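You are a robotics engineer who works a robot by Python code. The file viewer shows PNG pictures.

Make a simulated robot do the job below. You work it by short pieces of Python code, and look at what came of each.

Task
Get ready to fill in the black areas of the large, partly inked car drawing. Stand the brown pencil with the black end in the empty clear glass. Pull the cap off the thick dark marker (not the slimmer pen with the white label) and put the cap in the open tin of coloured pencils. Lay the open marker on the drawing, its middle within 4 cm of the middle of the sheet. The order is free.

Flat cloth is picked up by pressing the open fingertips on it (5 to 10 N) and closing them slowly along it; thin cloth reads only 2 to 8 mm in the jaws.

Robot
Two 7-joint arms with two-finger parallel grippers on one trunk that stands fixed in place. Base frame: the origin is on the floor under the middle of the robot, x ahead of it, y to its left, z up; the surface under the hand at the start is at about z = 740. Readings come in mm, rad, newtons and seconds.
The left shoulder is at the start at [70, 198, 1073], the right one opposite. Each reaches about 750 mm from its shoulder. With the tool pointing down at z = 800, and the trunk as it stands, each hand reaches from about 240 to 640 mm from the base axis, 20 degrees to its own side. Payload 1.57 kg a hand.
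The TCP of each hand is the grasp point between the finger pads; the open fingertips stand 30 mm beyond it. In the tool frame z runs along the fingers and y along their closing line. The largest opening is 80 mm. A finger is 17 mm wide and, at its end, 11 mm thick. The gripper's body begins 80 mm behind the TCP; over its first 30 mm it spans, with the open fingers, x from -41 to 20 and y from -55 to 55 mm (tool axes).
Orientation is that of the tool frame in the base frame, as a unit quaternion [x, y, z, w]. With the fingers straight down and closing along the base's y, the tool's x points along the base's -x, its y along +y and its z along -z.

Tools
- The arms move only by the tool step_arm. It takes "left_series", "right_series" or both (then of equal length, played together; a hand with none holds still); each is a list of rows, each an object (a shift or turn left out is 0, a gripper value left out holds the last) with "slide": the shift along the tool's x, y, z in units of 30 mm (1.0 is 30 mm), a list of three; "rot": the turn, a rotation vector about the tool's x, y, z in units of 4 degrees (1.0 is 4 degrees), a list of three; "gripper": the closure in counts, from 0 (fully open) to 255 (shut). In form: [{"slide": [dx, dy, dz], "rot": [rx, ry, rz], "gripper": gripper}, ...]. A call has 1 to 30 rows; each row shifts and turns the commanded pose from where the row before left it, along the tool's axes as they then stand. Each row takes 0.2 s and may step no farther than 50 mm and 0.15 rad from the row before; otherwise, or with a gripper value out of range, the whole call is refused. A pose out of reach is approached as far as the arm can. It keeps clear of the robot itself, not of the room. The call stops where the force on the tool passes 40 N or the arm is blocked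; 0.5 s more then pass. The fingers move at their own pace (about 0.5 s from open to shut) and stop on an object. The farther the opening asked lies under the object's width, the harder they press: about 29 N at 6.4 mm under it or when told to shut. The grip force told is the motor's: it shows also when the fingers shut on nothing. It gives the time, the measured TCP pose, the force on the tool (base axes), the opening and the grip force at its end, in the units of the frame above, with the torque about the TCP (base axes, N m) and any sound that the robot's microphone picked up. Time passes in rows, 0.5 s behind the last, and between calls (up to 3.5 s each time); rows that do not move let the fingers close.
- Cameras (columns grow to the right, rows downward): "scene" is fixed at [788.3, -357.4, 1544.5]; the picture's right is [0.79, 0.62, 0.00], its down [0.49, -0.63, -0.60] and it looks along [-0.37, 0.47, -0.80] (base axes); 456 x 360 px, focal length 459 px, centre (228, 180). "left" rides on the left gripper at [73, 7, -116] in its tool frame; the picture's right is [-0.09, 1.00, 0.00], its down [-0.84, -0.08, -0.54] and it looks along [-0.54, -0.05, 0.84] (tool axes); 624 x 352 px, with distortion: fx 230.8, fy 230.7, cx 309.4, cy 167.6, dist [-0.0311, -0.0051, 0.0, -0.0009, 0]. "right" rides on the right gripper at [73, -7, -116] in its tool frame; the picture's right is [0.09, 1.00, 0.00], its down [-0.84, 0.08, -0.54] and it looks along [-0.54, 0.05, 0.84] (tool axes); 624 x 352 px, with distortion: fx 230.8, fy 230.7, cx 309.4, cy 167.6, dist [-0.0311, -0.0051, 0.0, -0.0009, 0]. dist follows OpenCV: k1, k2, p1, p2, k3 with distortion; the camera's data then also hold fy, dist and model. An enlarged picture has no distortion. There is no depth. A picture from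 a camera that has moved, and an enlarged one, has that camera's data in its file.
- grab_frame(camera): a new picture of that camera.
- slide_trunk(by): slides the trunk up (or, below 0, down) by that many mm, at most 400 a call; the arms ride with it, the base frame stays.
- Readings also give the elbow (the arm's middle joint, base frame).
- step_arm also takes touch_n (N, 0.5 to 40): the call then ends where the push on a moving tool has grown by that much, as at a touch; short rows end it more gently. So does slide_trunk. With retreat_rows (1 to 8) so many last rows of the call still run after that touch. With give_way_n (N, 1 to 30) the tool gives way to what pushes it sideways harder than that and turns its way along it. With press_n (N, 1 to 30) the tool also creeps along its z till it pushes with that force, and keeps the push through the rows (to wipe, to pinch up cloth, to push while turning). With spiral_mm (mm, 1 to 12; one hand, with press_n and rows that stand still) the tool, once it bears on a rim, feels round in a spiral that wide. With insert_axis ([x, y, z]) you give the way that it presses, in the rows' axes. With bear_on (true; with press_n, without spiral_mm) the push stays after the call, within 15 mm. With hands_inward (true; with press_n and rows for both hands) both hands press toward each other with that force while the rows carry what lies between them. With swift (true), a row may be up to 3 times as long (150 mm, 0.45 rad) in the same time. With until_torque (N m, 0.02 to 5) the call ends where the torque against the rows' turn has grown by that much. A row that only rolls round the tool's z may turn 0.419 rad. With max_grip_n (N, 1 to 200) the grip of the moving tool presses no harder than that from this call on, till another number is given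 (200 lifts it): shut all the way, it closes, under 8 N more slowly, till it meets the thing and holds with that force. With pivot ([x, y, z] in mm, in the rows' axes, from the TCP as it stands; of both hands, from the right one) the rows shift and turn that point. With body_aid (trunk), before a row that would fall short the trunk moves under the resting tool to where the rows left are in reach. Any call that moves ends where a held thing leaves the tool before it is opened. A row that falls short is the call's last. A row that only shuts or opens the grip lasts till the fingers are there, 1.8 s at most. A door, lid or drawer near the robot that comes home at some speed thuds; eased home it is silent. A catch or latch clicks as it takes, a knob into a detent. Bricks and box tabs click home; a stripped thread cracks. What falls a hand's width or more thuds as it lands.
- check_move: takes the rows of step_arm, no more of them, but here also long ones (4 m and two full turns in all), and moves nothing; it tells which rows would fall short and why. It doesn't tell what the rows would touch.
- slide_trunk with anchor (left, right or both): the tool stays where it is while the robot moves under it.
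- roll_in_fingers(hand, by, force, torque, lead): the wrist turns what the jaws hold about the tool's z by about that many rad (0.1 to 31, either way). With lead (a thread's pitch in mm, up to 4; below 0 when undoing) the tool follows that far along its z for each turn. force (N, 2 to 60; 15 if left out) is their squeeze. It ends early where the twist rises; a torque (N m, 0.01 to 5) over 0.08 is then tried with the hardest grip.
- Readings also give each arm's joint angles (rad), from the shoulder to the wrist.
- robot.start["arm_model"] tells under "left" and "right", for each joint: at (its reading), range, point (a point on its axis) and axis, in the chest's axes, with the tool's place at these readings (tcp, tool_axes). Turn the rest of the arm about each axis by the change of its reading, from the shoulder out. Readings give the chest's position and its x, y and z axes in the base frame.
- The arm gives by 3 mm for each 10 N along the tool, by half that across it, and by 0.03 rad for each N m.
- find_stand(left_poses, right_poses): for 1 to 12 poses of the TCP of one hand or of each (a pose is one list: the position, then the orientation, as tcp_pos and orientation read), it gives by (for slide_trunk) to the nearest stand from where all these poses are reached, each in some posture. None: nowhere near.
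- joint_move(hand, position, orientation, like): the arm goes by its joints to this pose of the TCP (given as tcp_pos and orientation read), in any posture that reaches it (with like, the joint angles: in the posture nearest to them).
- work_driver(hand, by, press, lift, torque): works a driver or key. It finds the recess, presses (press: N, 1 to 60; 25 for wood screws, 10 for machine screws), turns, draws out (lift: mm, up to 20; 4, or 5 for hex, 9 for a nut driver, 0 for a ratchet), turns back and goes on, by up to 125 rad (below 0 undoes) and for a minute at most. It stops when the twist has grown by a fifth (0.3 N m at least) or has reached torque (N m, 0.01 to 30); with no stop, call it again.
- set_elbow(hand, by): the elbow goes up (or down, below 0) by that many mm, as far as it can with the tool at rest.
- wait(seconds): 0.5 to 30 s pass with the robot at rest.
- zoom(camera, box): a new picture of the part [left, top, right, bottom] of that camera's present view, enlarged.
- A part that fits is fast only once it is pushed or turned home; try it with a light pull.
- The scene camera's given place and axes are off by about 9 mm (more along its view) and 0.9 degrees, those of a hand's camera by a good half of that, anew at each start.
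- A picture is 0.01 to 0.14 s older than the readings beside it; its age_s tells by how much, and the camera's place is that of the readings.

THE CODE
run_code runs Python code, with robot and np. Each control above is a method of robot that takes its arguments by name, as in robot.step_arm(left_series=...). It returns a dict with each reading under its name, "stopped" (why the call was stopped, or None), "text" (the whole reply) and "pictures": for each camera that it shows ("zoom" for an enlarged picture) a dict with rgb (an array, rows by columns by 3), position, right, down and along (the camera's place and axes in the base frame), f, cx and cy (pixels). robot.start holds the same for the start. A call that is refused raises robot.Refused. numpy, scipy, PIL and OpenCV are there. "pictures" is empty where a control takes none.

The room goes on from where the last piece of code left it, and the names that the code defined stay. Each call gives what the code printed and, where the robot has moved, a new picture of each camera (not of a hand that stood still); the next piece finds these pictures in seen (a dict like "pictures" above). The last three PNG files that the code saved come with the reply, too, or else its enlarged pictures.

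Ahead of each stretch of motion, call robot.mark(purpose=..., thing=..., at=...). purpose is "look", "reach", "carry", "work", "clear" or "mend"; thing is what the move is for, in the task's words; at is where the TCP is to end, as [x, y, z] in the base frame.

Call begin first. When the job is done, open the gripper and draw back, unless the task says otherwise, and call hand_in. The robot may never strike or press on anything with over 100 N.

Request:
begin()

```text
The code runs in /workdir/runs/start0.
t: 0.0
left_tcp_pos: [474.3, 260.2, 1064.0]
left_orientation: [0.0, 1.0, 0.0, 0.0]
left_wrist_force: [0.1, -0.3, 0.4]
left_torque: [0.0, -0.01, -0.02]
left_width: 80.1
left_grasp_force: 0.0
left_joint angles: [1.974, 0.904, -1.433, 1.593, 1.854, -2.011, 0.771]
left_elbow: [231.2, 378.3, 1144.8]
right_tcp_pos: [413.4, -179.3, 1121.0]
right_orientation: [0.0, 1.0, 0.0, 0.0]
right_wrist_force: [-0.1, 0.0, 0.8]
right_torque: [-0.04, -0.01, 0.03]
right_width: 80.1
right_grasp_force: 0.1
right_joint angles: [2.286, 0.771, -1.737, 1.335, -1.136, 2.011, -2.522]
right_elbow: [224.1, -351.9, 1198.4]
trunk travel left (down, up): [-647.0, 293.0]
chest position: [3.1, -0.6, 1072.5]
chest axes: [[1.0, 0.0, -0.0027], [0.0, 1.0, -0.0002], [0.0027, 0.0002, 1.0]]
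at 0 s; pictures: scene, right, left
```

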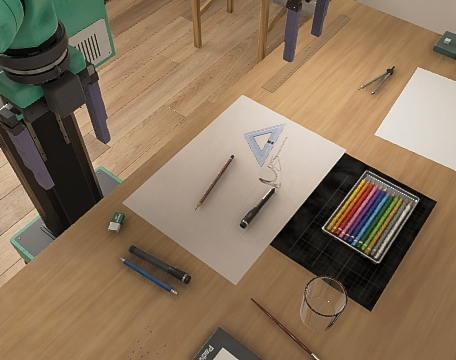

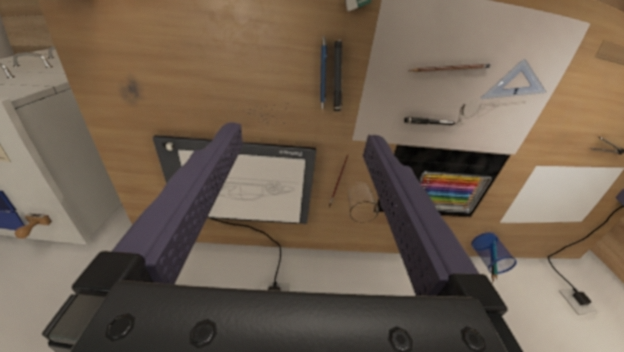

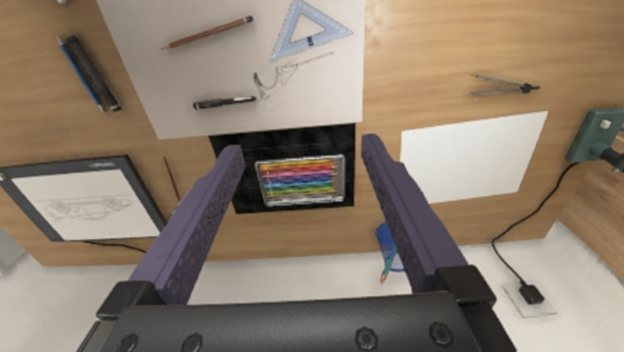

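```python
from PIL import Image
import cv2
print(robot.start.keys())
print(robot.start['arm_model'])
for k,v in robot.start['pictures'].items():
    print(k,{a:b for a,b in v.items() if a!='rgb'})
def save(p,name):
    Image.fromarray(np.asarray(p['rgb']).astype(np.uint8)).save(name)
Z={}
for n,b in dict(a=[105,225,215,310],b=[180,135,300,240],c=[270,250,380,350]).items():
    r=robot.zoom(camera='scene',box=b); p=r['pictures']['zoom']; Z[n]=p
    print(n,p['rgb'].shape,{a:b for a,b in p.items() if a!='rgb'})
    save(p,n+'.png')
```

```text
dict_keys(['stopped', 'text', 't', 'left_tcp_pos', 'left_orientation', 'left_wrist_force', 'left_torque', 'left_width', 'left_grasp_force', 'left_joint angles', 'left_elbow', 'right_tcp_pos', 'right_orientation', 'right_wrist_force', 'right_torque', 'right_width', 'right_grasp_force', 'right_joint angles', 'right_elbow', 'trunk travel left (down, up)', 'chest position', 'chest axes', 'pictures', 'arm_model'])
{'left': {'at': [1.97467, 0.90373, -1.43222, 1.59349, 1.85389, -2.01132, 0.77213], 'range': [[-1.15192, 2.96706], [-0.40143, 2.56563], [-2.56563, 2.56563], [0.03491, 2.51327], [-2.86234, 2.86234], [-2.00713, 2.00713], [-3.00197, 3.00197]], 'point': [[67.1, 133.3, 0.5], [67.1, 198.2, 0.5], [109.7, 257.1, 18.9], [227.4, 377.4, 73.8], [302.6, 341.3, 120.0], [468.1, 260.2, 203.3], [468.3, 260.2, 148.3]], 'axis': [[0.0, -1.0, -0.0002], [-0.3955, -0.0002, 0.9185], [-0.5682, -0.7856, -0.2448], [0.4914, -0.0853, -0.8667], [-0.647, 0.6305, -0.4289], [-0.6971, -0.717, -0.0024], [-0.0036, 0.0002, 1.0]], 'slides': [False, False, False, False, False, False, False], 'tcp': [468.9, 260.2, -6.7], 'tool_axes': [[-1.0, -0.0008, -0.0036], [-0.0008, 1.0, -0.0002], [0.0036, -0.0002, -1.0]]}, 'right': {'at': [2.28708, 0.77144, -1.73643, 1.33535, -1.13638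, 2.01114, -2.52148], 'range': [[-1.15192, 2.96706], [-0.40143, 2.56563], [-2.56563, 2.56563], [0.03491, 2.51327], [-2.86234, 2.86234], [-2.00713, 2.00713], [-3.00197, 3.00197]], 'point': [[67.1, -133.7, 0.5], [67.1, -198.5, 0.5], [107.5, -250.8, 35.8], [219.3, -353.1, 127.5], [296.8, -328.6, 177.4], [405.9, -180.1, 260.6], [406.2, -180.0, 205.6]], 'axis': [[0.0, -1.0, -0.0002], [0.6586, 0.0001, -0.7525], [0.5395, -0.6972, 0.4721], [-0.5631, 0.1181, 0.8179], [0.7346, 0.525, 0.4299], [-0.5805, 0.8143, -0.0025], [0.0047, 0.0003, -1.0]], 'slides': [False, False, False, False, False, False, False], 'tcp': [406.9, -180.0, 50.6], 'tool_axes': [[-1.0, 0.0009, -0.0047], [0.0008, 1.0, 0.0003], [0.0047, 0.0003, -1.0]]}}
scene {'position': array([ 788.3, -357.4, 1544.5]), 'right': array([0.7879, 0.6158, 0.    ]), 'down': array([ 0.4915, -0.6289, -0.6024]), 'along': array([-0.3709,  0.4747, -0.7982]), 'f': 459.0, 'cx': 228.0, 'cy': 180.0, 'age_s': 0.089}
right {'position': array([ 338.7, -185.6, 1238.1]), 'right': array([-9.170e-02,  9.958e-01, -1.000e-04]), 'down': array([0.8365, 0.0772, 0.5425]), 'along': array([ 0.5403,  0.0497, -0.84  ]), 'f': 230.8, 'cx': 309.4, 'cy': 167.6, 'fy': 230.7, 'dist': array([-0.0311, -0.0051,  0.    , -0.0009,  0.    ]), 'model': 'radial', 'age_s': 0.039}
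left {'position': array([ 402. ,  268. , 1178.3]), 'right': array([ 0.0922,  0.9957, -0.0016]), 'down': array([ 0.8386, -0.0769,  0.5392]), 'along': array([ 0.5368, -0.051 , -0.8421]), 'f': 230.8, 'cx': 309.4, 'cy': 167.6, 'fy': 230.7, 'dist': array([-0.0311, -0.0051,  0.    , -0.0009,  0.    ]), 'model': 'radial', 'age_s': 0.048}
a (360, 456, 3) {'position': array([ 788.3, -357.4, 1544.5]), 'right': array([0.7879, 0.6158, 0.    ]), 'down': array([ 0.4915, -0.6289, -0.6024]), 'along': array([-0.3709,  0.4747, -0.7982]), 'f': 1902.8, 'cx': 509.9, 'cy': -182.7, 'age_s': 0.089}
b (360, 456, 3) {'position': array([ 788.3, -357.4, 1544.5]), 'right': array([0.7879, 0.6158, 0.    ]), 'down': array([ 0.4915, -0.6289, -0.6024]), 'along': array([-0.3709,  0.4747, -0.7982]), 'f': 1573.7, 'cx': 186.9, 'cy': 154.3, 'age_s': 0.089}
c (360, 456, 3) {'position': array([ 788.3, -357.4, 1544.5]), 'right': array([0.7879, 0.6158, 0.    ]), 'down': array([ 0.4915, -0.6289, -0.6024]), 'along': array([-0.3709,  0.4747, -0.7982]), 'f': 1652.4, 'cx': -121.2, 'cy': -252.0, 'age_s': 0.089}
at 0 s; pictures: a.png, b.png, c.png
```

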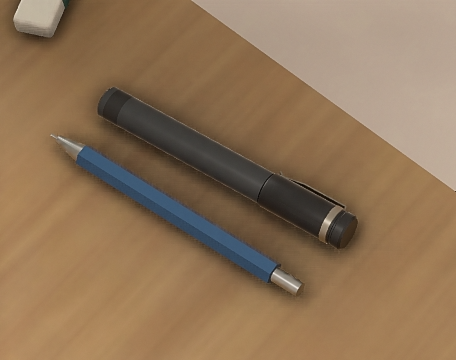

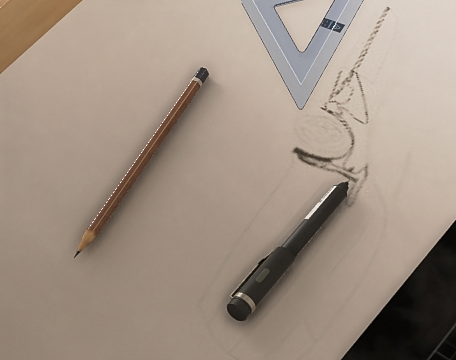

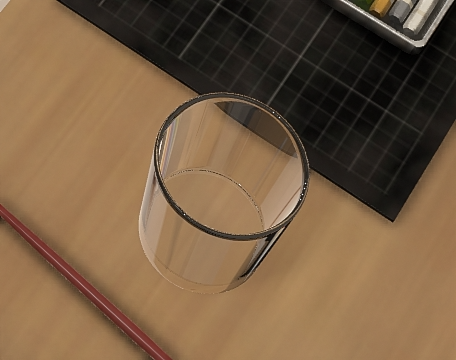

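```python
def zoom(cam,b,n):
    r=robot.zoom(camera=cam,box=b); p=r['pictures']['zoom']; Z[n]=p
    print(n,p['rgb'].shape,{a:b for a,b in p.items() if a in('f','cx','cy')})
    save(p,n+'.png'); return p
zoom('right',[270,20,400,120],'d');zoom('right',[395,40,535,140],'e');zoom('right',[310,140,430,240],'f');
```

```text
d (350, 624, 3) {'f': 783.3, 'cx': 222.4, 'cy': 511.8}
e (350, 624, 3) {'f': 752.5, 'cx': -218.9, 'cy': 440.8}
f (350, 624, 3) {'f': 797.4, 'cx': 99.6, 'cy': 96.5}
at 0 s; pictures: d.png, e.png, f.png
```

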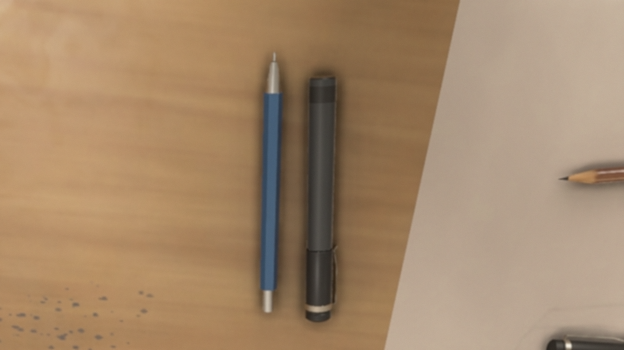

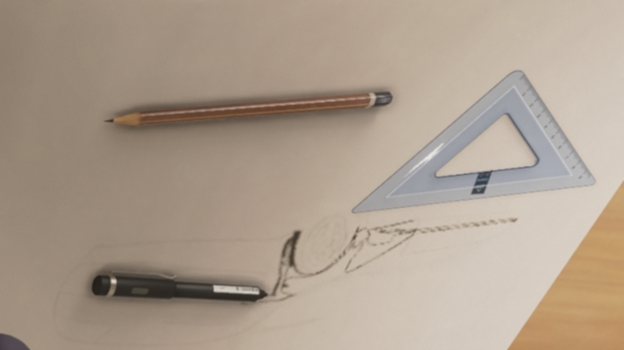

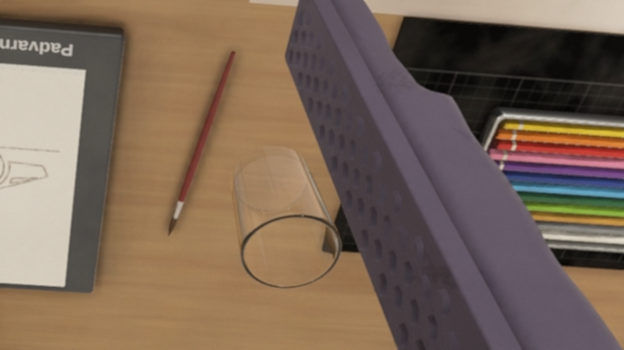

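```python
zoom('left',[140,0,340,125],'g');zoom('left',[20,20,170,125],'h');zoom('scene',[305,155,440,275],'i');
```

```text
g (350, 624, 3) {'f': 610.9, 'cx': 504.1, 'cy': 463.2}
h (350, 624, 3) {'f': 663.2, 'cx': 978.6, 'cy': 474.1}
i (360, 456, 3) {'f': 1377.0, 'cx': -205.5, 'cy': 75.0}
at 0 s; pictures: g.png, h.png, i.png
```

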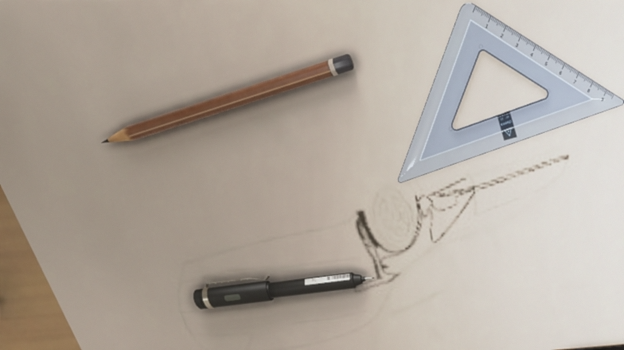

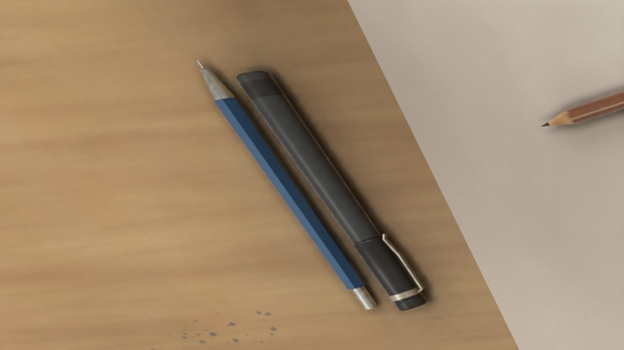

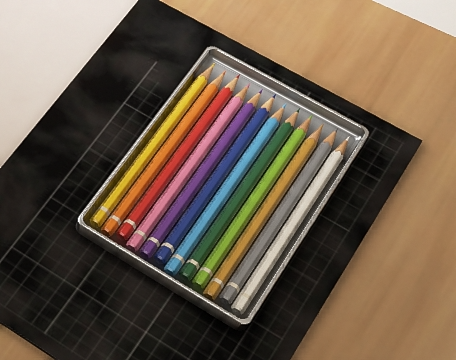

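```python
zoom('scene',[105,85,365,295],'j');zoom('right',[330,0,624,170],'k');zoom('left',[80,0,400,180],'l');
```

```text
j (360, 456, 3) {'f': 786.9, 'cx': 216.0, 'cy': 162.9}
k (350, 624, 3) {'f': 391.9, 'cx': -30.7, 'cy': 345.6}
l (350, 624, 3) {'f': 419.4, 'cx': 450.5, 'cy': 326.6}
at 0 s; pictures: j.png, k.png, l.png
```

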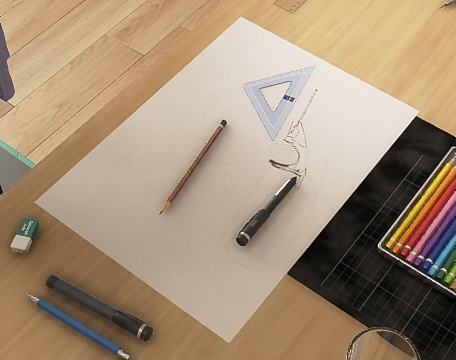

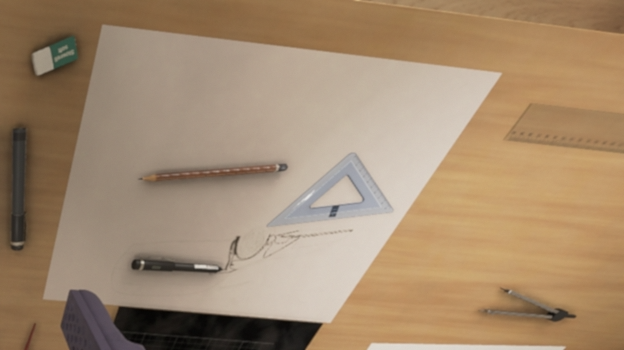

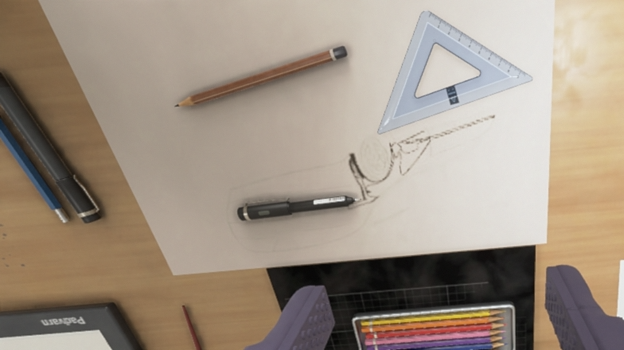

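```python
np.set_printoptions(precision=2,suppress=True,linewidth=150)
from scipy.spatial.transform import Rotation as Rot, Slerp
def ray(p,u,v):
    if 'dist' in p and p.get('dist') is not None:
        K=np.array([[p['f'],0,p['cx']],[0,p.get('fy',p['f']),p['cy']],[0,0,1]])
        x,y=cv2.undistortPoints(np.array([[[u,v]]],float),K,np.array(p['dist'],float))[0,0]
    else:
        x,y=(u-p['cx'])/p['f'],(v-p['cy'])/p['f']
    d=np.array(p['right'])*x+np.array(p['down'])*y+np.array(p['along'])
    return np.array(p['position'],float),d/np.linalg.norm(d)
def onz(p,u,v,z):
    if isinstance(p,str): p=Z[p]
    o,d=ray(p,u,v); return o+d*(z-o[2])/d[2]
def tri(obs):
    A=np.zeros((3,3));b=np.zeros(3);rs=[]
    for n,u,v in obs:
        o,d=ray(Z[n] if isinstance(n,str) else n,u,v);M=np.eye(3)-np.outer(d,d);A+=M;b+=M@o;rs.append((M,o))
    x=np.linalg.solve(A,b);return x,[round(float(np.linalg.norm(M@(x-o))),1) for M,o in rs]
def proj(p,X):
    if isinstance(p,str): p=Z[p]
    d=np.array(X,float)-p['position'];z=d@p['along'];x=d@p['right']/z;y=d@p['down']/z
    if p.get('dist') is not None:
        k1,k2,p1,p2,k3=p['dist'];r2=x*x+y*y;s=1+k1*r2+k2*r2*r2
        x,y=x*s+2*p1*x*y+p2*(r2+2*x*x),y*s+p1*(r2+2*y*y)+2*p2*x*y
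    return np.array([p['cx']+p['f']*x,p['cy']+p['f']*y])
F={
'ptip':[('b',75,257),('e',105,121),('g',102,143)],
'pend':[('b',205,70),('e',392,97),('g',353,62)],
'mback':[('a',103,101),('d',323,74),('h',252,74)],
'mcap':[('a',347,232),('d',318,319),('h',412,305)],
'btip':[('a',50,135),('d',274,52),('h',197,60)],
'bend':[('a',299,288),('d',267,311),('h',371,307)],
'tri':[('b',302,109),('e',353,212),('g',400,181)],
'inkend':[('b',388,8),('e',517,220),('g',568,157)],
'pencap':[('b',236,311),('e',94,286),('g',195,299)],
'c_nr':[('j',35,202),('k',103,25)],
'c_nl':[('j',242,17),('k',501,72)],
'c_fl':[('j',419,111),('k',331,323),('l',546,243)],
'c_fr':[('j',228,342),('k',44,299),('l',174,275)],
}
for k,o in F.items():
    print(k,*tri(o),[onz(n,u,v,742)[:2] for n,u,v in o])
```

```text
ptip [411.17  15.17 748.58] [2.3, 6.7, 5.1] [array([409.96,  16.17]), array([406.04,  20.85]), array([416.2 ,   9.38])]
pend [383.1  180.61 748.84] [2.5, 7.5, 5.8] [array([381.6 , 182.68]), array([376.86, 189.62]), array([388.59, 177.96])]
mback [ 370.73 -131.92  750.68] [2.6, 7.0, 5.8] [array([ 367.08, -132.15]), array([ 365.17, -127.26]), array([ 375.75, -142.04])]
mcap [ 504.57 -112.63  752.76] [2.4, 5.5, 4.0] [array([ 502.32, -111.41]), array([ 503.4 , -108.02]), array([ 510.92, -125.41])]
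btip [ 362.49 -159.45  748.42] [2.4, 6.5, 5.0] [array([ 360.37, -160.2 ]), array([ 357.21, -155.63]), array([ 366.6 , -168.14])]
bend [ 504.09 -144.77  748.12] [1.9, 5.4, 4.3] [array([ 503.09, -144.85]), array([ 501.17, -141.71]), array([ 509.7 , -153.72])]
tri [450.69 195.85 744.51] [2.5, 6.5, 4.6] [array([451.8 , 195.35]), array([445.45, 200.92]), array([455.47, 193.95])]
inkend [446.   304.73 744.82] [2.6, 6.9, 5.2] [array([446.72, 304.17]), array([440.56, 311.3 ]), array([451.46, 303.96])]
pencap [512.15  40.71 753.96] [2.1, 5.6, 4.0] [array([510.22,  45.91]), array([510.78,  47.89]), array([519.12,  31.7 ])]
c_nr [268.85 -58.21 729.09] [2.0, 2.0] [array([276.93, -64.93]), array([270.96, -59.52])]
c_nl [269.78 370.69 731.17] [2.7, 2.7] [array([278.64, 357.6 ]), array([270.28, 362.58])]
c_fl [575.12 356.34 745.6 ] [2.9, 6.9, 4.7] [array([576.63, 356.83]), array([570.66, 363.41]), array([581.41, 355.75])]
c_fr [575.54 -62.91 744.01] [2.7, 6.2, 4.8] [array([576.36, -64.86]), array([570.89, -59.27]), array([581.27, -67.61])]
at 0 s; pictures: none, as the robot has not moved
```

```python
S=robot.start
for h in('left','right'): print([repr(x) for x in S[h+'_tcp_pos']],[repr(x) for x in S[h+'_orientation']])
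zoom('left',[215,110,405,215],'lf');zoom('right',[215,105,405,210],'rf');zoom('scene',[290,265,360,340],'gl')
for h,n in(('left','lf'),('right','rf')):
    R=Rot.from_quat(S[h+'_orientation']);P=np.array(S[h+'_tcp_pos'])
    for y in(-40,40):
        for x in(8.5,-8.5): print(h,x,y,proj(n,P+R.apply([x,y,30])))
```

```text
['474.3', '260.2', '1064.0'] ['0.0', '1.0', '0.0', '0.0']
['413.4', '-179.3', '1121.0'] ['0.0', '1.0', '0.0', '0.0']
lf (350, 624, 3) {'f': 752.1, 'cx': 309.6, 'cy': 191.7}
rf (350, 624, 3) {'f': 751.6, 'cx': 309.4, 'cy': 208.4}
gl (360, 456, 3) {'f': 2203.2, 'cx': -237.6, 'cy': -408.0}
left 8.5 -40 [112.39  93.63]
left -8.5 -40 [130.19 163.06]
left 8.5 40 [495.89  61.01]
left -8.5 40 [492.7 134. ]
right 8.5 -40 [120.55  79.55]
right -8.5 -40 [123.92 150.71]
right 8.5 40 [495.63 111.44]
right -8.5 40 [478.76 179.23]
at 0 s; pictures: lf.png, rf.png, gl.png
```

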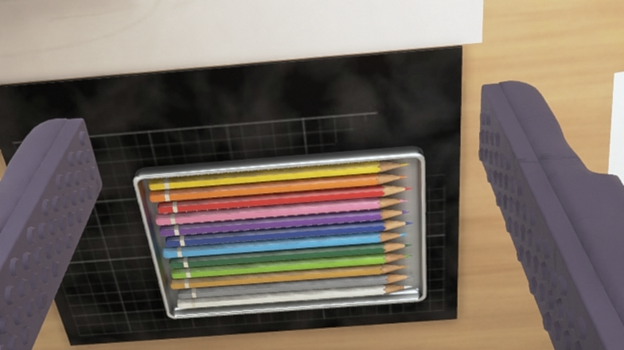

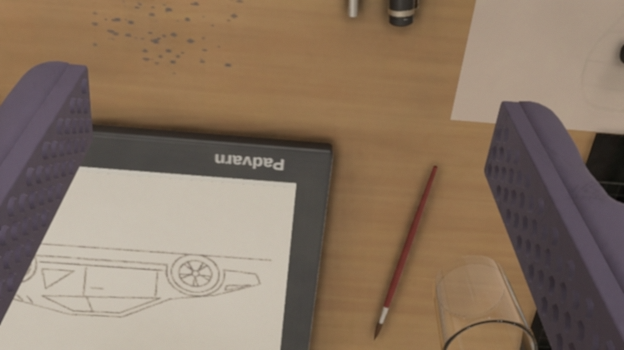

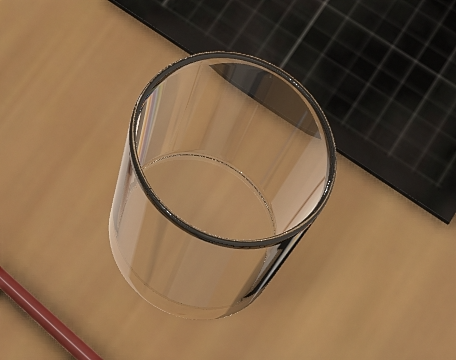

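```python
zoom('scene',[20,105,130,200],'sr');zoom('scene',[270,10,340,70],'sl');zoom('right',[335,170,400,230],'rg')
for h,n in(('left','sl'),('right','sr')):
    R=Rot.from_quat(S[h+'_orientation']);P=np.array(S[h+'_tcp_pos'])
    for y in(-40,40):
        for x in(8.5,-8.5): print(h,x,y,proj(n,P+R.apply([x,y,30])))
```

```text
sr (360, 456, 3) {'f': 1739.4, 'cx': 807.8, 'cy': 284.2}
sl (360, 456, 3) {'f': 2754.0, 'cx': -234.0, 'cy': 1020.0}
rg (350, 624, 3) {'f': 1334.0, 'cx': -26.1, 'cy': -14.0}
left 8.5 -40 [115.16 283.67]
left -8.5 -40 [164.33 306.78]
left 8.5 40 [261.02 151.89]
left -8.5 40 [309.05 172.95]
right 8.5 -40 [145.19 277.78]
right -8.5 -40 [179.12 303.5 ]
right 8.5 40 [327.6  134.18]
right -8.5 40 [361.3  156.77]
at 0 s; pictures: sr.png, sl.png, rg.png
```

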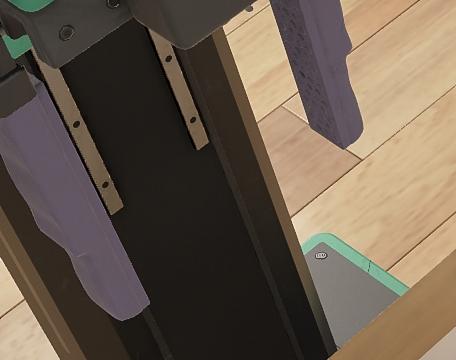

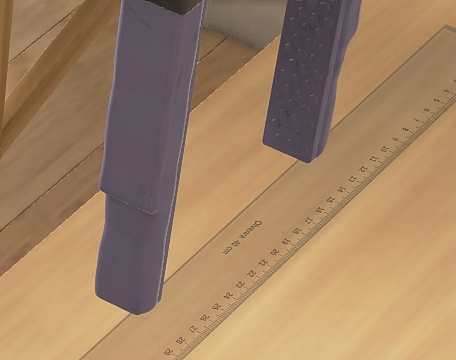

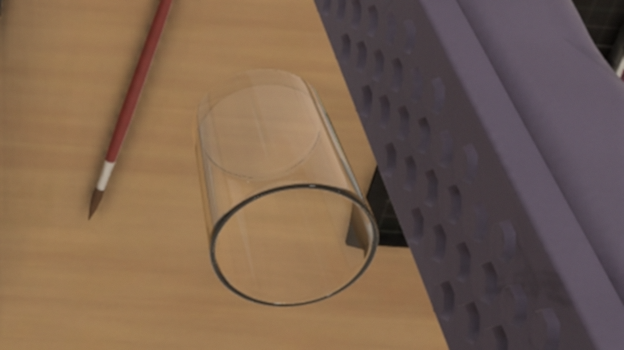

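```python
from scipy.optimize import least_squares
CAM={n:'scene' for n in('a','b','c','i','j','gl','sr','sl')}
CAM.update({n:'right' for n in('d','e','f','k','rf','rg')});CAM.update({n:'left' for n in('g','h','l','lf')})
F['c_fl'].append(('lf',482,43));F['c_fr'].append(('rf',451,120))
F['mat_fl']=[('i',421,140),('lf',457,318)]
F['mat_fr']=[('gl',449,223),('lf',72,345)]
F['brush']=[('rf',435,167),('l',184,306)]
ZP={k:(740.5,1.0) for k in('inkend','c_nr','c_nl','c_fl','c_fr')}
ZP.update(tri=(742,1.5),mat_fl=(742,1.5),mat_fr=(742,1.5),ptip=(744.5,1.5),pend=(745,2),btip=(745,2),bend=(745,2),brush=(742,2))
SIG={k:3.5 for k in('mback','mcap','pencap','pend','bend')}
FING=[('lf','left',1,-1,84,119),('lf','left',-1,-1,102,186),('lf','left',1,1,482,85),('lf','left',-1,1,479,158),
('rf','right',1,-1,88,66),('rf','right',1,1,502,101),('rf','right',-1,1,485,172),
('sl','left',1,1,263,143),('sl','left',-1,1,309,163),('sl','left',-1,-1,161,299),
('sr','right',1,1,311,127),('sr','right',-1,1,345,149),('sr','right',-1,-1,150,303)]
def corr(p,c):
    M=np.array([p['right'],p['down'],p['along']]).T
    M2=M@Rot.from_rotvec(c[3:6]).as_matrix()
    q=dict(p);q['position']=np.array(p['position'])+M@c[:3];q['right'],q['down'],q['along']=M2.T;return q
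def bundle(verbose=True):
    global C,PT
    keys=list(F);cams=['scene','left','right']
    x0=np.r_[np.zeros(18),40,40,40,40,30,0,np.concatenate([tri(F[k])[0] for k in keys])]
    def res(x):
        c={n:x[6*i:6*i+6] for i,n in enumerate(cams)};r=[]
        for n in cams:
            s=1 if n=='scene' else .58
            r+=list(c[n]/(s*np.array([6,6,10,.011,.011,.011])))
        r+=list((x[18:22]-40.5)/1.5)+[(x[22]-30)/1,x[23]/3]
        cc={n:corr(Z[n],c[CAM[n]]) for n in CAM}
        for n,h,sx,sy,u,v in FING:
            g=x[18+(0 if h=='left' else 2)+(sy>0)]
            X=np.array(S[h+'_tcp_pos'])+Rot.from_quat(S[h+'_orientation']).apply([8.3*sx,g*sy,x[22]])
            r+=list((proj(cc[n],X)-[u,v])/(3.5))
        for i,k in enumerate(keys):
            X=x[24+3*i:27+3*i]
            for n,u,v in F[k]: r+=list((proj(cc[n],X)-[u,v])/SIG.get(k,1.3))
            if k in ZP: r.append((X[2]-ZP[k][0]-x[23])/ZP[k][1])
        return np.array(r)
    s=least_squares(res,x0,x_scale='jac');x=s.x
    C={n:x[6*i:6*i+6] for i,n in enumerate(cams)};PT={k:x[24+3*i:27+3*i] for i,k in enumerate(keys)}
    cov=np.sqrt(np.diag(np.linalg.inv(s.jac.T@s.jac)))
    if verbose:
        print('cost',2*s.cost,len(s.fun)-len(x),x[18:24],cov[18:24])
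        for n in cams: print(n,C[n][:3],np.degrees(C[n][3:]))
        for i,k in enumerate(keys): print(k,PT[k],cov[24+3*i:27+3*i],[np.round(proj(corr(Z[n],C[CAM[n]]),PT[k])-[u,v],1) for n,u,v in F[k]])
bundle()
def cz(n): return corr(Z[n],C[CAM[n]])
```

```text
cost 20.609106445220604 81 [40.79 40.54 41.6  40.73 29.37  0.08] [1.   1.11 1.14 1.   0.92 1.89]
scene [-0.16  2.82 13.79] [ 0.28  0.23 -0.14]
left [ 3.67 -4.37  2.98] [ 0.25  0.2  -0.03]
right [1.72 0.69 9.89] [-0.25  0.06  0.06]
ptip [412.8   19.83 744.83] [1.14 1.19 1.93] [array([-0.5,  0.1]), array([-0. ,  0.6]), array([ 0.3, -0.4])]
pend [384.71 184.88 745.1 ] [1.55 1.87 2.43] [array([ 0.4, -0.5]), array([-0.9,  1.4]), array([ 0. , -1.7])]
mback [ 372.87 -126.24  746.98] [1.58 1.66 2.77] [array([ 1.4, -0.1]), array([-1.3,  1.1]), array([-0.3, -2. ])]
mcap [ 505.61 -107.35  749.9 ] [1.61 1.62 2.86] [array([-0.5, -0.2]), array([ 0.1, -0.9]), array([0.4, 1.4])]
btip [ 364.75 -153.57  745.26] [1.29 1.38 2.1 ] [array([-0.1, -0.6]), array([-0.8,  0.2]), array([ 0.4, -0.2])]
bend [ 505.07 -139.01  745.27] [1.64 1.65 2.38] [array([-0.3,  0.6]), array([ 0.9, -0.6]), array([0.1, 0.6])]
tri [451.94 199.65 741.11] [1.1  1.4  2.02] [array([-0.3, -0.1]), array([ 0.5, -0.1]), array([-0.3,  0.7])]
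inkend [447.16 308.67 740.78] [1.15 1.73 2.06] [array([ 0.9, -0.1]), array([-0.2, -0.3]), array([-0.3, -0.4])]
pencap [513.18  45.03 750.57] [1.66 1.79 3.13] [array([-1.9,  1.3]), array([2. , 0.1]), array([0.6, 1.3])]
c_nr [279.71 -58.11 740.57] [1.67 1.62 2.12] [array([ 0.1, -0.1]), array([-0.1, -0. ])]
c_nl [279.4  360.32 740.43] [1.77 2.72 2.13] [array([-0.8,  0.4]), array([0.5, 0.6])]
c_fl [576.4  360.92 740.81] [1.29 2.01 2.09] [array([0.7, 0.3]), array([-0.2,  0.1]), array([0.5, 0.3]), array([-0.3, -0.6])]
c_fr [576.48 -58.38 740.74] [1.44 1.3  2.04] [array([0.6, 0.5]), array([-0.6,  0.2]), array([-0.3,  0.2]), array([ 0.5, -0.6])]
mat_fl [795.68 349.05 742.38] [1.76 2.25 2.09] [array([0. , 0.1]), array([ 0.1, -0.2])]
mat_fr [797.68  49.96 741.49] [1.73 1.54 2.14] [array([ 0. , -0.1]), array([-0.2,  0.3])]
brush [615.93 -63.29 741.92] [1.78 1.44 2.38] [array([ 0.1, -0.1]), array([-0.1,  0.2])]
at 0 s; pictures: none, as the robot has not moved
```

```python
def rimfit():
    obs={}
    for n,guess in(('gl',[(130,147),(222,52),(337,160),(245,247),(152,207),(155,80),(308,88),(316,220)]),('rg',[(211,245),(310,185),(377,235),(285,305),(238,204),(356,199),(232,288),(350,283)])):
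        obs[n]=guess
    def res(x):
        return [np.linalg.norm(onz(cz(n),u,v,x[2])[:2]-x[:2])-x[3] for n in obs for u,v in obs[n]]
    s=least_squares(res,[720,0,840,35]);print('rim',s.x,np.round(s.fun,1))
rimfit()
print('base',[onz(cz('gl'),u,v,741) for u,v in[(109,235),(200,319),(135,292)]],[onz(cz('rg'),u,v,741) for u,v in[(265,69),(197,115)]])
T={'nr':[('i',78,220),('lf',135,173)],'nl':[('i',211,46),('lf',423,148)],'fl':[('i',369,130),('lf',425,301)],'fr':[('i',246,322),('lf',166,316)]}
for k,o in T.items(): print('tin',k,*tri([(cz(n),u,v) for n,u,v in o]))
for k,o in {'yellowtip':[('i',214,62),('lf',410,164)],'whitetip':[('i',349,137),('lf',406,288)],'redband':[('i',130,223),('lf',174,207)]}.items(): print(k,*tri([(cz(n),u,v) for n,u,v in o]))
for nm,n,pts,z in[('marker edges','d',[(309,110),(336,110),(307,240),(334,240),(305,290),(334,290),(320,250),(323,76),(318,320),(338,270)],749),('blue','d',[(264,100),(282,100),(260,285),(278,285)],745.5),('square','g',[(400,181),(468,3),(624,100)],742),('pen','g',[(195,299),(372,278)],748)]:
    print(nm,[onz(cz(n),u,v,z)[:2] for u,v in pts])
zoom('scene',[160,255,200,290],'m1');zoom('left',[85,75,135,120],'m2');zoom('right',[315,75,360,118],'m3')
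CAM.update(m1='scene',m2='left',m3='right')
```

```text
rim [726.27 -13.22 822.74  34.8 ] [ 0.   0.8  0.3 -0.5  1.3 -0.3  1.6  0.2  0.1 -0.8 -0.7 -0.1  0.5 -0.7 -1.  -0.7]
base [array([700.85, -31.52, 741.  ]), array([743.57, -37.67, 741.  ]), array([719.81, -43.75, 741.  ])] [array([695.09, -17.04, 741.  ]), array([724.32, -43.08, 741.  ])]
tin nr [641.98 137.12 753.48] [1.2, 1.2]
tin nl [641.66 324.61 751.49] [1.5, 1.5]
tin fl [764.08 322.94 756.44] [0.4, 0.4]
tin fr [763.03 135.   756.9 ] [1.8, 1.8]
yellowtip [651.28 314.81 751.24] [0.4, 0.4]
whitetip [754.93 310.68 752.82] [0.8, 0.8]
redband [670.41 157.02 752.89] [0.7, 0.7]
marker edges [array([ 390.04, -130.74]), array([ 388.68, -115.95]), array([ 459.03, -121.37]), array([ 457.56, -105.29]), array([ 489.  , -118.08]), array([ 487.36, -100.19]), array([ 464.13, -112.69]), array([ 373.13, -125.71]), array([ 507.19, -107.04]), array([474.97, -99.84])]
blue [array([ 387.75, -155.76]), array([ 386.85, -145.89]), array([ 489.49, -145.92]), array([ 488.47, -134.78])]
square [array([451.47, 200.1 ]), array([363.82, 255.1 ]), array([419.22, 343.73])]
pen [array([512.93,  43.58]), array([509.69, 170.7 ])]
m1 (360, 456, 3) {'f': 4721.2, 'cx': 721.7, 'cy': -771.4}
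m2 (350, 624, 3) {'f': 1676.2, 'cx': 1809.2, 'cy': 703.3}
m3 (350, 624, 3) {'f': 1854.6, 'cx': 84.3, 'cy': 750.1}
at 0 s; pictures: m1.png, m2.png, m3.png
```

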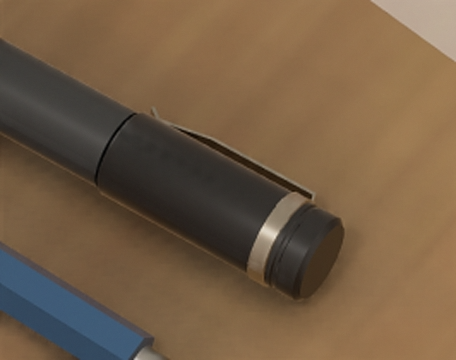

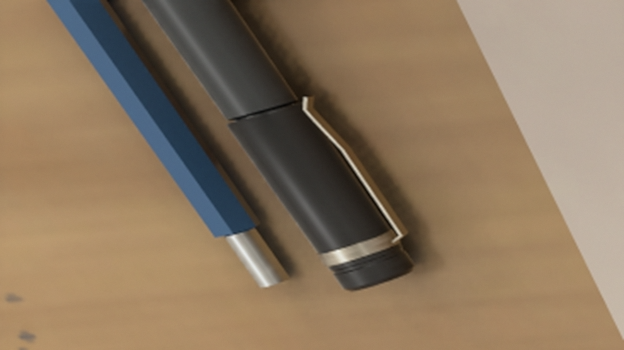

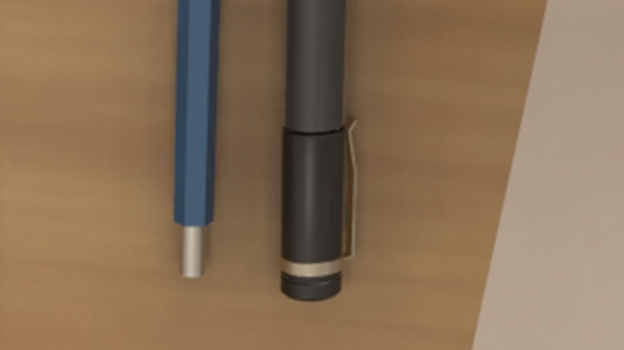

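```python
obs={'gl':[(145,165),(190,154),(245,180),(275,228)],'rg':[(200,132),(320,126),(265,86),(255,181)]}
s=least_squares(lambda x:[np.linalg.norm(onz(cz(n),u,v,x[2])[:2]-x[:2])-x[3] for n in obs for u,v in obs[n]],[720,0,750,30]);print('inner bottom',s.x,s.fun)
def unit(v): v=np.array(v,float);return v/np.linalg.norm(v)
def frame(x,z):
    z=unit(z);x=unit(np.array(x,float)-z*np.dot(x,z));return Rot.from_matrix(np.array([x,np.cross(z,x),z]).T)
CMD={h:(np.array(S[h+'_tcp_pos'],float),Rot.from_quat(S[h+'_orientation'])) for h in('left','right')}
LAST=S
def meas(h): return np.array(LAST[h+'_tcp_pos'],float),Rot.from_quat(LAST[h+'_orientation'])
def cnt(w): return float(np.clip(255*(1-w/80),0,255))
def rows(start,poses,grip=None):
    P,R=start;out=[]
    for i,(p,r) in enumerate(poses):
        row={'slide':[float(a) for a in R.inv().apply(p-P)/30],'rot':[float(a) for a in np.degrees((R.inv()*r).as_rotvec())/4]}
        if grip is not None:
            g=grip[i] if hasattr(grip,'__len__') else grip
            if g is not None: row['gripper']=int(round(cnt(g)))
        out.append(row);P,R=p,r
    return out
def path(start,way,vmax=40,wmax=0.125,blend=0.22,nmin=3):
    # smooth path through waypoints with rounded corners and eased ends
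    W=[start]+list(way);L=[0]
    for a,b in zip(W,W[1:]): L.append(L[-1]+max(np.linalg.norm(b[0]-a[0])/vmax,(a[1].inv()*b[1]).magnitude()/wmax,1e-3))
    L=np.array(L);sl=Slerp(L,Rot.concatenate([w[1] for w in W]));PP=np.array([w[0] for w in W])
    def raw(s): return np.array([np.interp(s,L,PP[:,k]) for k in range(3)]).T,sl(np.clip(s,0,L[-1]))
    hw=min(blend*L[-1],0.8*np.diff(L).min(),2.0) if len(W)>2 else 0
    ramp=min(2.5,max(1.0,L[-1]));n=max(nmin,int(np.ceil(L[-1]+ramp)))
    t=(np.arange(n)+.5);v=np.minimum(1,np.minimum(t,n-t)/ramp);ss=np.cumsum(v)/v.sum()*L[-1];out=[]
    for s in ss:
        w=max(0,min(hw,s,L[-1]-s));p,r=raw(s+np.linspace(-w,w,15));out.append((p.mean(0),r.mean()))
    out[-1]=W[-1];return out
def show(r,hs):
    print('t',r['t'],'stopped',r['stopped'],'chest',r.get('chest position'))
    for h in hs:
        P,R=meas(h);print(h,P,'err',P-CMD[h][0],np.degrees((R*CMD[h][1].inv()).as_rotvec()),'F',r[h+'_wrist_force'],'w',r[h+'_width'],'g',r[h+'_grasp_force'],'q',r[h+'_joint angles'],'el',r[h+'_elbow'])
    for k in r:
        if k not in S: print(k,r[k])
def run(poses,grip={},**kw):
    global LAST
    a={h+'_series':rows(CMD[h],poses[h],grip.get(h)) for h in poses}
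    r=robot.step_arm(**a,**kw);LAST=r
    for h in poses: CMD[h]=poses[h][-1]
    show(r,poses)
    if r['stopped']:
        print(r['text'])
        for h in poses: CMD[h]=meas(h)
    return r
UP=np.array([0,0,1.])
def az(d): return np.array([np.cos(np.radians(d)),np.sin(np.radians(d)),0])
pd=unit((PT['pend']-PT['ptip'])*[1,1,0]);G=PT['pend']-pd*120
Rp=frame(pd,-UP);Pp=np.r_[G[:2],771.5];print(Pp)
GC=np.array([726,-13,0.])
def glasspose(leanaz,lean,toolaz,rb=20,zb=753):
    u=az(leanaz)*np.sin(np.radians(lean))+UP*np.cos(np.radians(lean))
    B=GC-az(leanaz)*rb+UP*zb;g=B+u*120
    z=az(toolaz);z=unit(z-UP*(z@u)/u[2]);R=frame(-u,z)
    return g-z*26,R
for la,ta in[(-60,-20),(-70,-25),(-75,-35),(-85,-45),(-45,-20)]:
    Pg,Rg=glasspose(la,31,ta)
    print(la,ta,Pg,Rg.apply([0,0,1]),'rot',np.degrees((Rp.inv()*Rg).magnitude()),'cam',Pg+Rg.apply([73,7,-116]),'reach',np.linalg.norm(Pg+Rg.apply([0,0,-210])-[70,198,1073]))
    r=robot.check_move(left_series=rows(CMD['left'],[(Pp+45*UP,Rp),(Pp,Rp),(Pp+70*UP,Rp),(Pg+100*UP,Rg),(Pg,Rg)]));print(r['text'])
```

```text
inner bottom [725.29 -14.59 751.32  28.47] [ 0.53  0.47 -0.27  1.1  -0.22 -1.22  0.   -0.39]
[404.84  66.58 771.5 ]
-60 -20 [724.71 -41.13 866.73] [ 0.85 -0.31 -0.42] rot 75.86949987624772 cam [610.06  33.35 854.77] reach 519.9245888652677
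every row is in reach
-70 -25 [718.61 -42.17 866.03] [ 0.83 -0.39 -0.39] rot 74.20201298770517 cam [612.65  43.77 851.16] reach 514.6385686618912
every row is in reach
-75 -35 [717.47 -39.83 866.73] [ 0.74 -0.52 -0.42] rot 69.73780554640464 cam [626.01  61.78 854.77] reach 521.3552747179488
every row is in reach
-85 -45 [712.94 -37.94 866.73] [ 0.64 -0.64 -0.42] rot 67.00656299440183 cam [640.51  78.01 854.77] reach 531.3796658073514
every row is in reach
-45 -20 [734.1  -34.75 868.29] [ 0.83 -0.3  -0.48] rot 76.3549453518341 cam [614.81  32.85 862.54] reach 529.6652030986455
every row is in reach
at 0 s; pictures: scene
```

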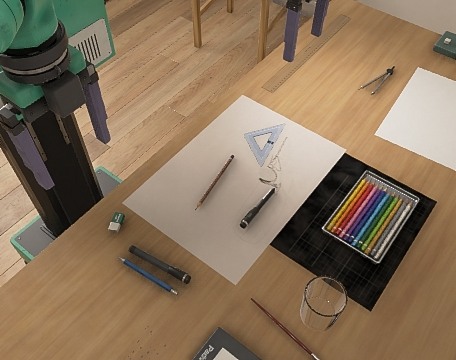

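```python
robot.mark(purpose='reach',thing='brown pencil with the black end',at=[float(a) for a in Pp])
ps=path(CMD['left'],[(Pp+90*UP,Rp),(Pp+35*UP,Rp)])
print(len(ps))
r=run({'left':ps},{'left':[None]*(len(ps)//2)+[32]*(len(ps)-len(ps)//2)})
def czoom(cam,b,n):
    zoom(cam,b,n);CAM[n]=cam;return cz(n)
p=czoom('left',[200,20,420,220],'p1')
print(proj(p,PT['ptip']),proj(p,PT['pend']))
P,R=meas('left')
for sy in(-1,1): print([proj(p,P+R.apply([sx*8.3,sy*(r['left_width']/2+.6),29.4])) for sx in(1,-1)])
```

```text
16
t 4.2 stopped None chest [2.3, -0.9, 1072.8]
left [404.3  66.7 805.6] err [-0.54  0.12 -0.9 ] [-0.09  0.07  0.16] F [-0.2, -0.9, 0.2] w 32.2 g 0.0 q [1.604, 0.675, -1.798, 2.117, 1.484, -1.381, 0.047] el [281.1, 330.1, 1074.2]
left joints allow a turn about the tool's z of [2.967, -2.967]
p1 (350, 624, 3) {'f': 395.7, 'cx': 310.5, 'cy': 259.2}
[312.79 279.01] [ 266.12 -161.33]
[array([257.64, 213.44]), array([264.13, 249.28])]
[array([342.06, 206.19]), array([344.04, 242.76])]
at 4 s; pictures: scene, left, p1.png
```

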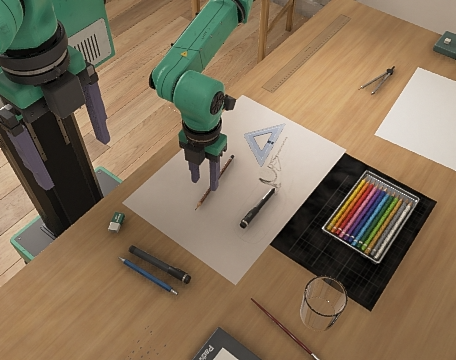

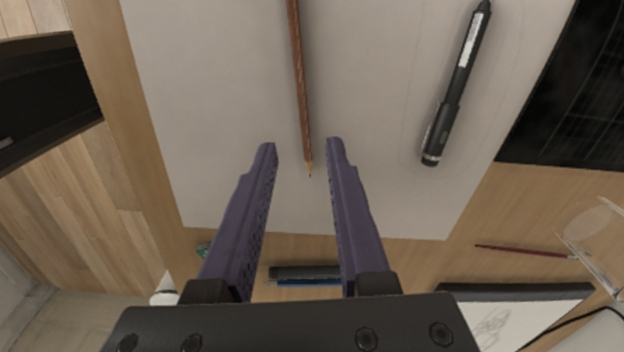

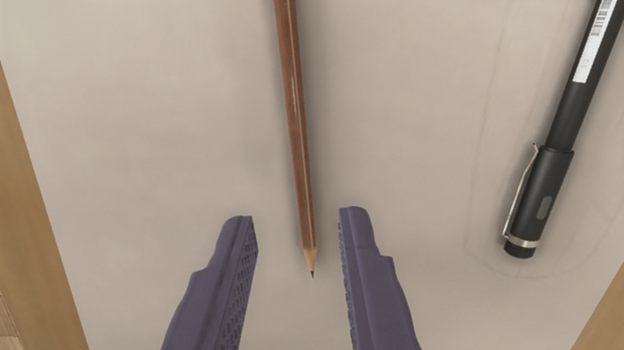

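```python
print([onz(p,u,v,745) for u,v in[(312.5,277.5),(309,245),(297,120),(285,0)]],np.linalg.norm(onz(p,275,0,745)-onz(p,296,0,745)))
Pp=Pp+[0.8,0,0]
ps=[(np.r_[Pp[:2],z],Rp) for z in(798,788,780,775,773,772,771.3)]
r=run({'left':ps},touch_n=2.5)
p=czoom('left',[255,100,355,180],'p2');czoom('scene',[180,170,240,220],'p3');
```

```text
[array([412.54,  20.94, 745.  ]), array([409.13,  40.86, 745.  ]), array([399.35, 101.61, 745.  ]), array([392.39, 143.68, 745.  ])] 7.675823234323097
t 6.4 stopped None chest [2.4, -0.9, 1072.8]
left [405.   65.5 772. ] err [-0.64 -1.08  0.7 ] [0.07 0.09 0.16] F [0.2, -0.1, 0.2] w 32.2 g 0.0 q [1.532, 0.653, -1.848, 2.072, 1.396, -1.325, 0.045] el [285.0, 328.7, 1058.9]
left joints allow a turn about the tool's z of [2.967, -2.967]
p2 (350, 624, 3) {'f': 1006.8, 'cx': 330.9, 'cy': 296.1}
p3 (360, 456, 3) {'f': 3304.8, 'cx': 357.6, 'cy': 72.0}
at 6 s; pictures: scene, left, p2.png, p3.png
```

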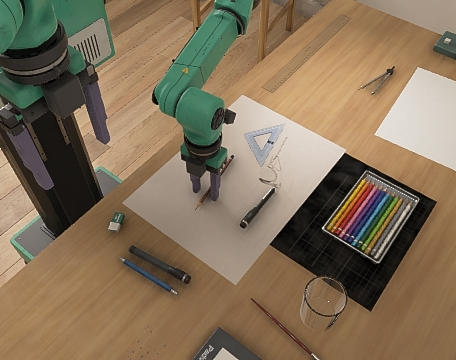

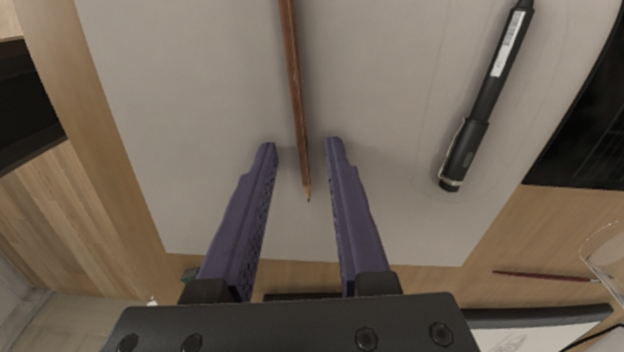

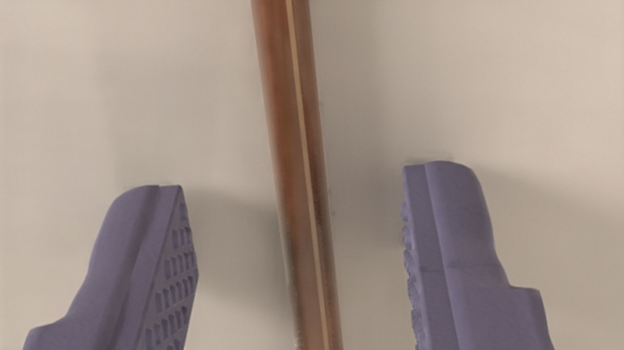

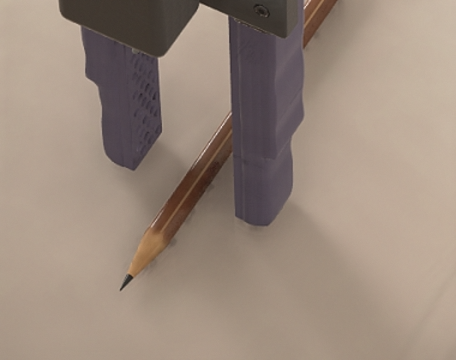

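```python
ps=[(np.r_[Pp[:2],z],Rp) for z in(770.8,770.3,769.9)]
r=run({'left':ps},touch_n=1.5)
p=czoom('left',[255,100,355,180],'p2')
```

```text
t 7.8 stopped stopped in row 3 (left hand): the force on the tool changed by as much as was asked; the commanded pose now lies on the row's line, as far along as the tool got chest [2.3, -0.9, 1072.8]
left [404.   65.4 771. ] err [-1.64 -1.18  1.1 ] [-0.09  0.07  0.16] F [0.5, 0.0, 0.6] w 32.3 g 0.5 q [1.531, 0.653, -1.85, 2.073, 1.391, -1.321, 0.047] el [285.3, 328.4, 1057.9]
left joints allow a turn about the tool's z of [2.967, -2.967]
stopped in row 3 (left hand) the force on the tool changed by as much as was asked; the commanded pose now lies on the row's line, as far along as the tool got
t: 7.8
left_tcp_pos: [404.0, 65.4, 771.0]
left_orientation: [0.644, 0.765, -0.001, 0.0]
left_wrist_force: [0.5, 0.0, 0.6]
left_torque: [-0.01, 0.0, -0.02]
left_width: 32.3
left_grasp_force: 0.5
left_joint angles: [1.531, 0.653, -1.85, 2.073, 1.391, -1.321, 0.047]
left_elbow: [285.3, 328.4, 1057.9]
right_tcp_pos: [413.8, -179.7, 1120.9]
right_orientation: [0.0, 1.0, 0.0, -0.001]
right_wrist_force: [-1.2, 0.3, 0.1]
right_torque: [0.05, 0.01, 0.0]
right_width: 80.1
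right_grasp_force: 0.1
right_joint angles: [2.286, 0.771, -1.737, 1.335, -1.136, 2.011, -2.522]
right_elbow: [224.1, -351.9, 1198.4]
left joints allow a turn about the tool's z of: [2.967, -2.967]
trunk travel left (down, up): [-647.0, 293.0]
chest position: [2.3, -0.9, 1072.8]
chest axes: [[1.0, 0.0, -0.0026], [0.0, 1.0, 0.0003], [0.0026, -0.0003, 1.0]]
stopped in row 3 (left hand): the force on the tool changed by as much as was asked; the commanded pose now lies on the row's line, as far along as the tool got
p2 (350, 624, 3) {'f': 1006.8, 'cx': 330.9, 'cy': 296.1}
at 8 s; pictures: scene, p2.png
```

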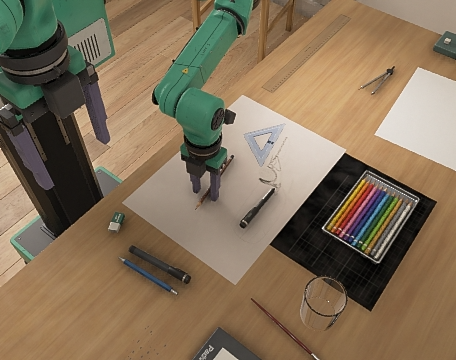

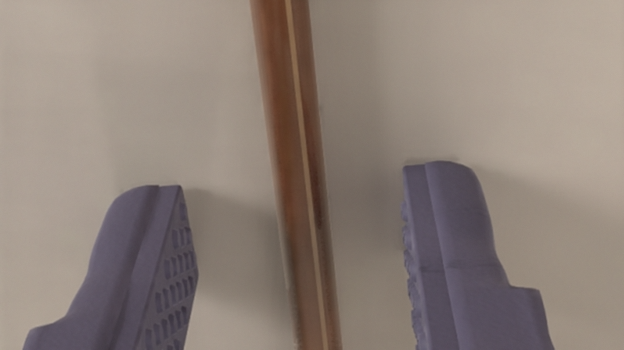

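```python
r=run({'left':[CMD['left']]*2},{'left':0},max_grip_n=15)
p=czoom('left',[255,100,355,180],'p2')
```

```text
t 9.6 stopped None chest [2.3, -0.9, 1072.8]
left [404.5  65.4 771. ] err [0.5 0.  0. ] [-0.01  0.16 -0.  ] F [0.8, -0.1, 0.9] w 6.9 g 16.7 q [1.529, 0.653, -1.847, 2.07, 1.393, -1.323, 0.044] el [285.3, 328.4, 1057.9]
left_mean force [0.06, 0.16, 0.71]
right_mean force [-0.14, -0.06, 0.06]
left joints allow a turn about the tool's z of [2.967, -2.967]
p2 (350, 624, 3) {'f': 1006.8, 'cx': 330.9, 'cy': 296.1}
at 10 s; pictures: scene, left, p2.png
```

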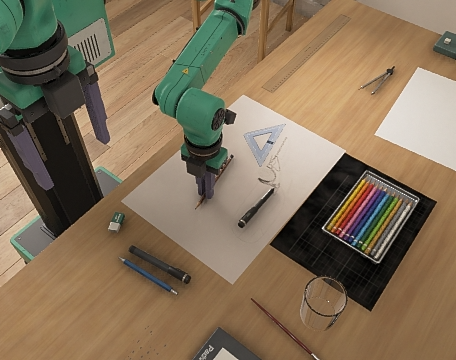

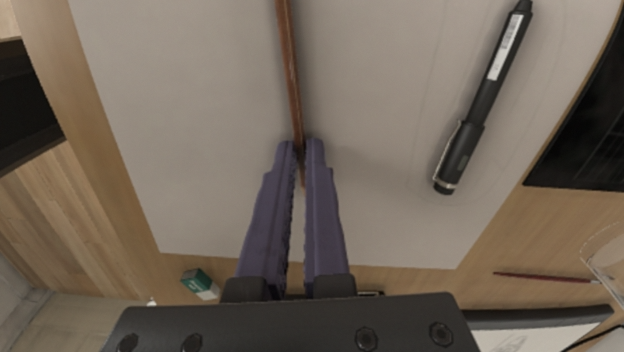

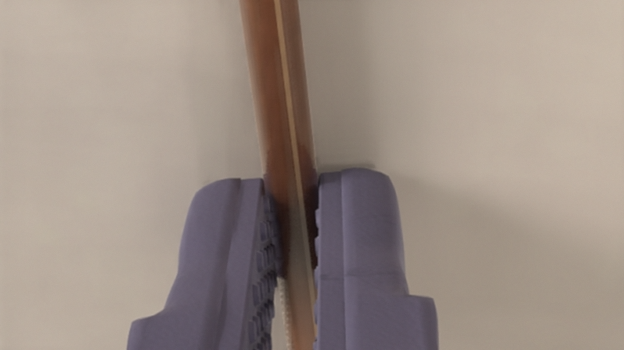

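```python
Pg,Rg=glasspose(-70,31,-25,rb=0,zb=848)
P0=CMD['left'][0]
ps=path(CMD['left'],[(P0+[5,0,120],Rp),(Pg+[-55,15,22],Slerp([0,1],Rot.concatenate([Rp,Rg]))(0.85)),(Pg,Rg)])
for P,R in ps: 
    e=P+R.apply([121,0,26]);print(P,e,round(np.linalg.norm(e[:2]-GC[:2])))
c=robot.check_move(left_series=rows(CMD['left'],ps));print(c['text'])
ok=all((P+R.apply([121,0,26]))[2]>842 for P,R in ps if np.linalg.norm((P+R.apply([121,0,26]))[:2]-GC[:2])<90)
if ok and 'every row' in c['text']:
    robot.mark(purpose='carry',thing='brown pencil into the empty clear glass',at=[float(a) for a in glasspose(-70,31,-25,zb=755)[0]])
    r=run({'left':ps})
    czoom('scene',[260,210,400,340],'q1');czoom('left',[170,0,450,200],'q2');czoom('right',[310,170,420,290],'q3')
```

```text
[404.33  65.4  778.85] [383.69 184.59 752.71] 395
[405.31  65.4  802.42] [384.74 184.61 776.3 ] 394
[406.96  65.39 841.67] [386.51 184.64 815.6 ] 393
[414.72  62.63 874.49] [393.55 181.21 846.08] 385
[432.58  55.31 896.67] [409.58 171.86 861.99] 366
[459.88  43.73 908.91] [434.66 156.39 864.32] 337
[489.05  31.3  919.18] [462.53 138.93 864.13] 304
[518.22  18.88 929.45] [491.52 120.66 864.3 ] 270
[547.39   6.45 939.71] [521.65 101.67 864.96] 234
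[576.57  -5.97 949.98] [552.89  82.05 866.27] 197
[605.74 -18.4  960.25] [585.22  61.92 868.35] 159
[634.93 -30.82 970.44] [618.61  41.4  871.26] 120
[665.41 -42.55 975.03] [654.27  21.28 869.59] 79
[697.64 -53.37 972.13] [692.57   1.92 861.52] 37
[718.5  -59.07 963.81] [717.46  -8.91 850.67] 9
[725.45 -60.96 961.03] [725.82 -12.52 847.14] 1
every row is in reach
t 13.8 stopped None chest [3.8, -1.2, 1072.3]
left [727.2 -63.3 960.6] err [ 1.75 -2.34 -0.43] [ 0.2  -0.17 -0.27] F [0.1, -0.5, 0.0] w 6.0 g 14.8 q [1.415, 0.136, -1.587, 1.014, 0.522, -0.518, 0.675] el [320.4, 206.2, 1033.7]
left joints allow a turn about the tool's z of [5.061, -3.142]
q1 (360, 456, 3) {'f': 1271.1, 'cx': -54.5, 'cy': -83.1}
q2 (350, 624, 3) {'f': 390.9, 'cx': 310.1, 'cy': 294.4}
q3 (350, 624, 3) {'f': 660.1, 'cx': 149.7, 'cy': -6.9}
at 14 s; pictures: scene, left, q1.png, q2.png, q3.png
```

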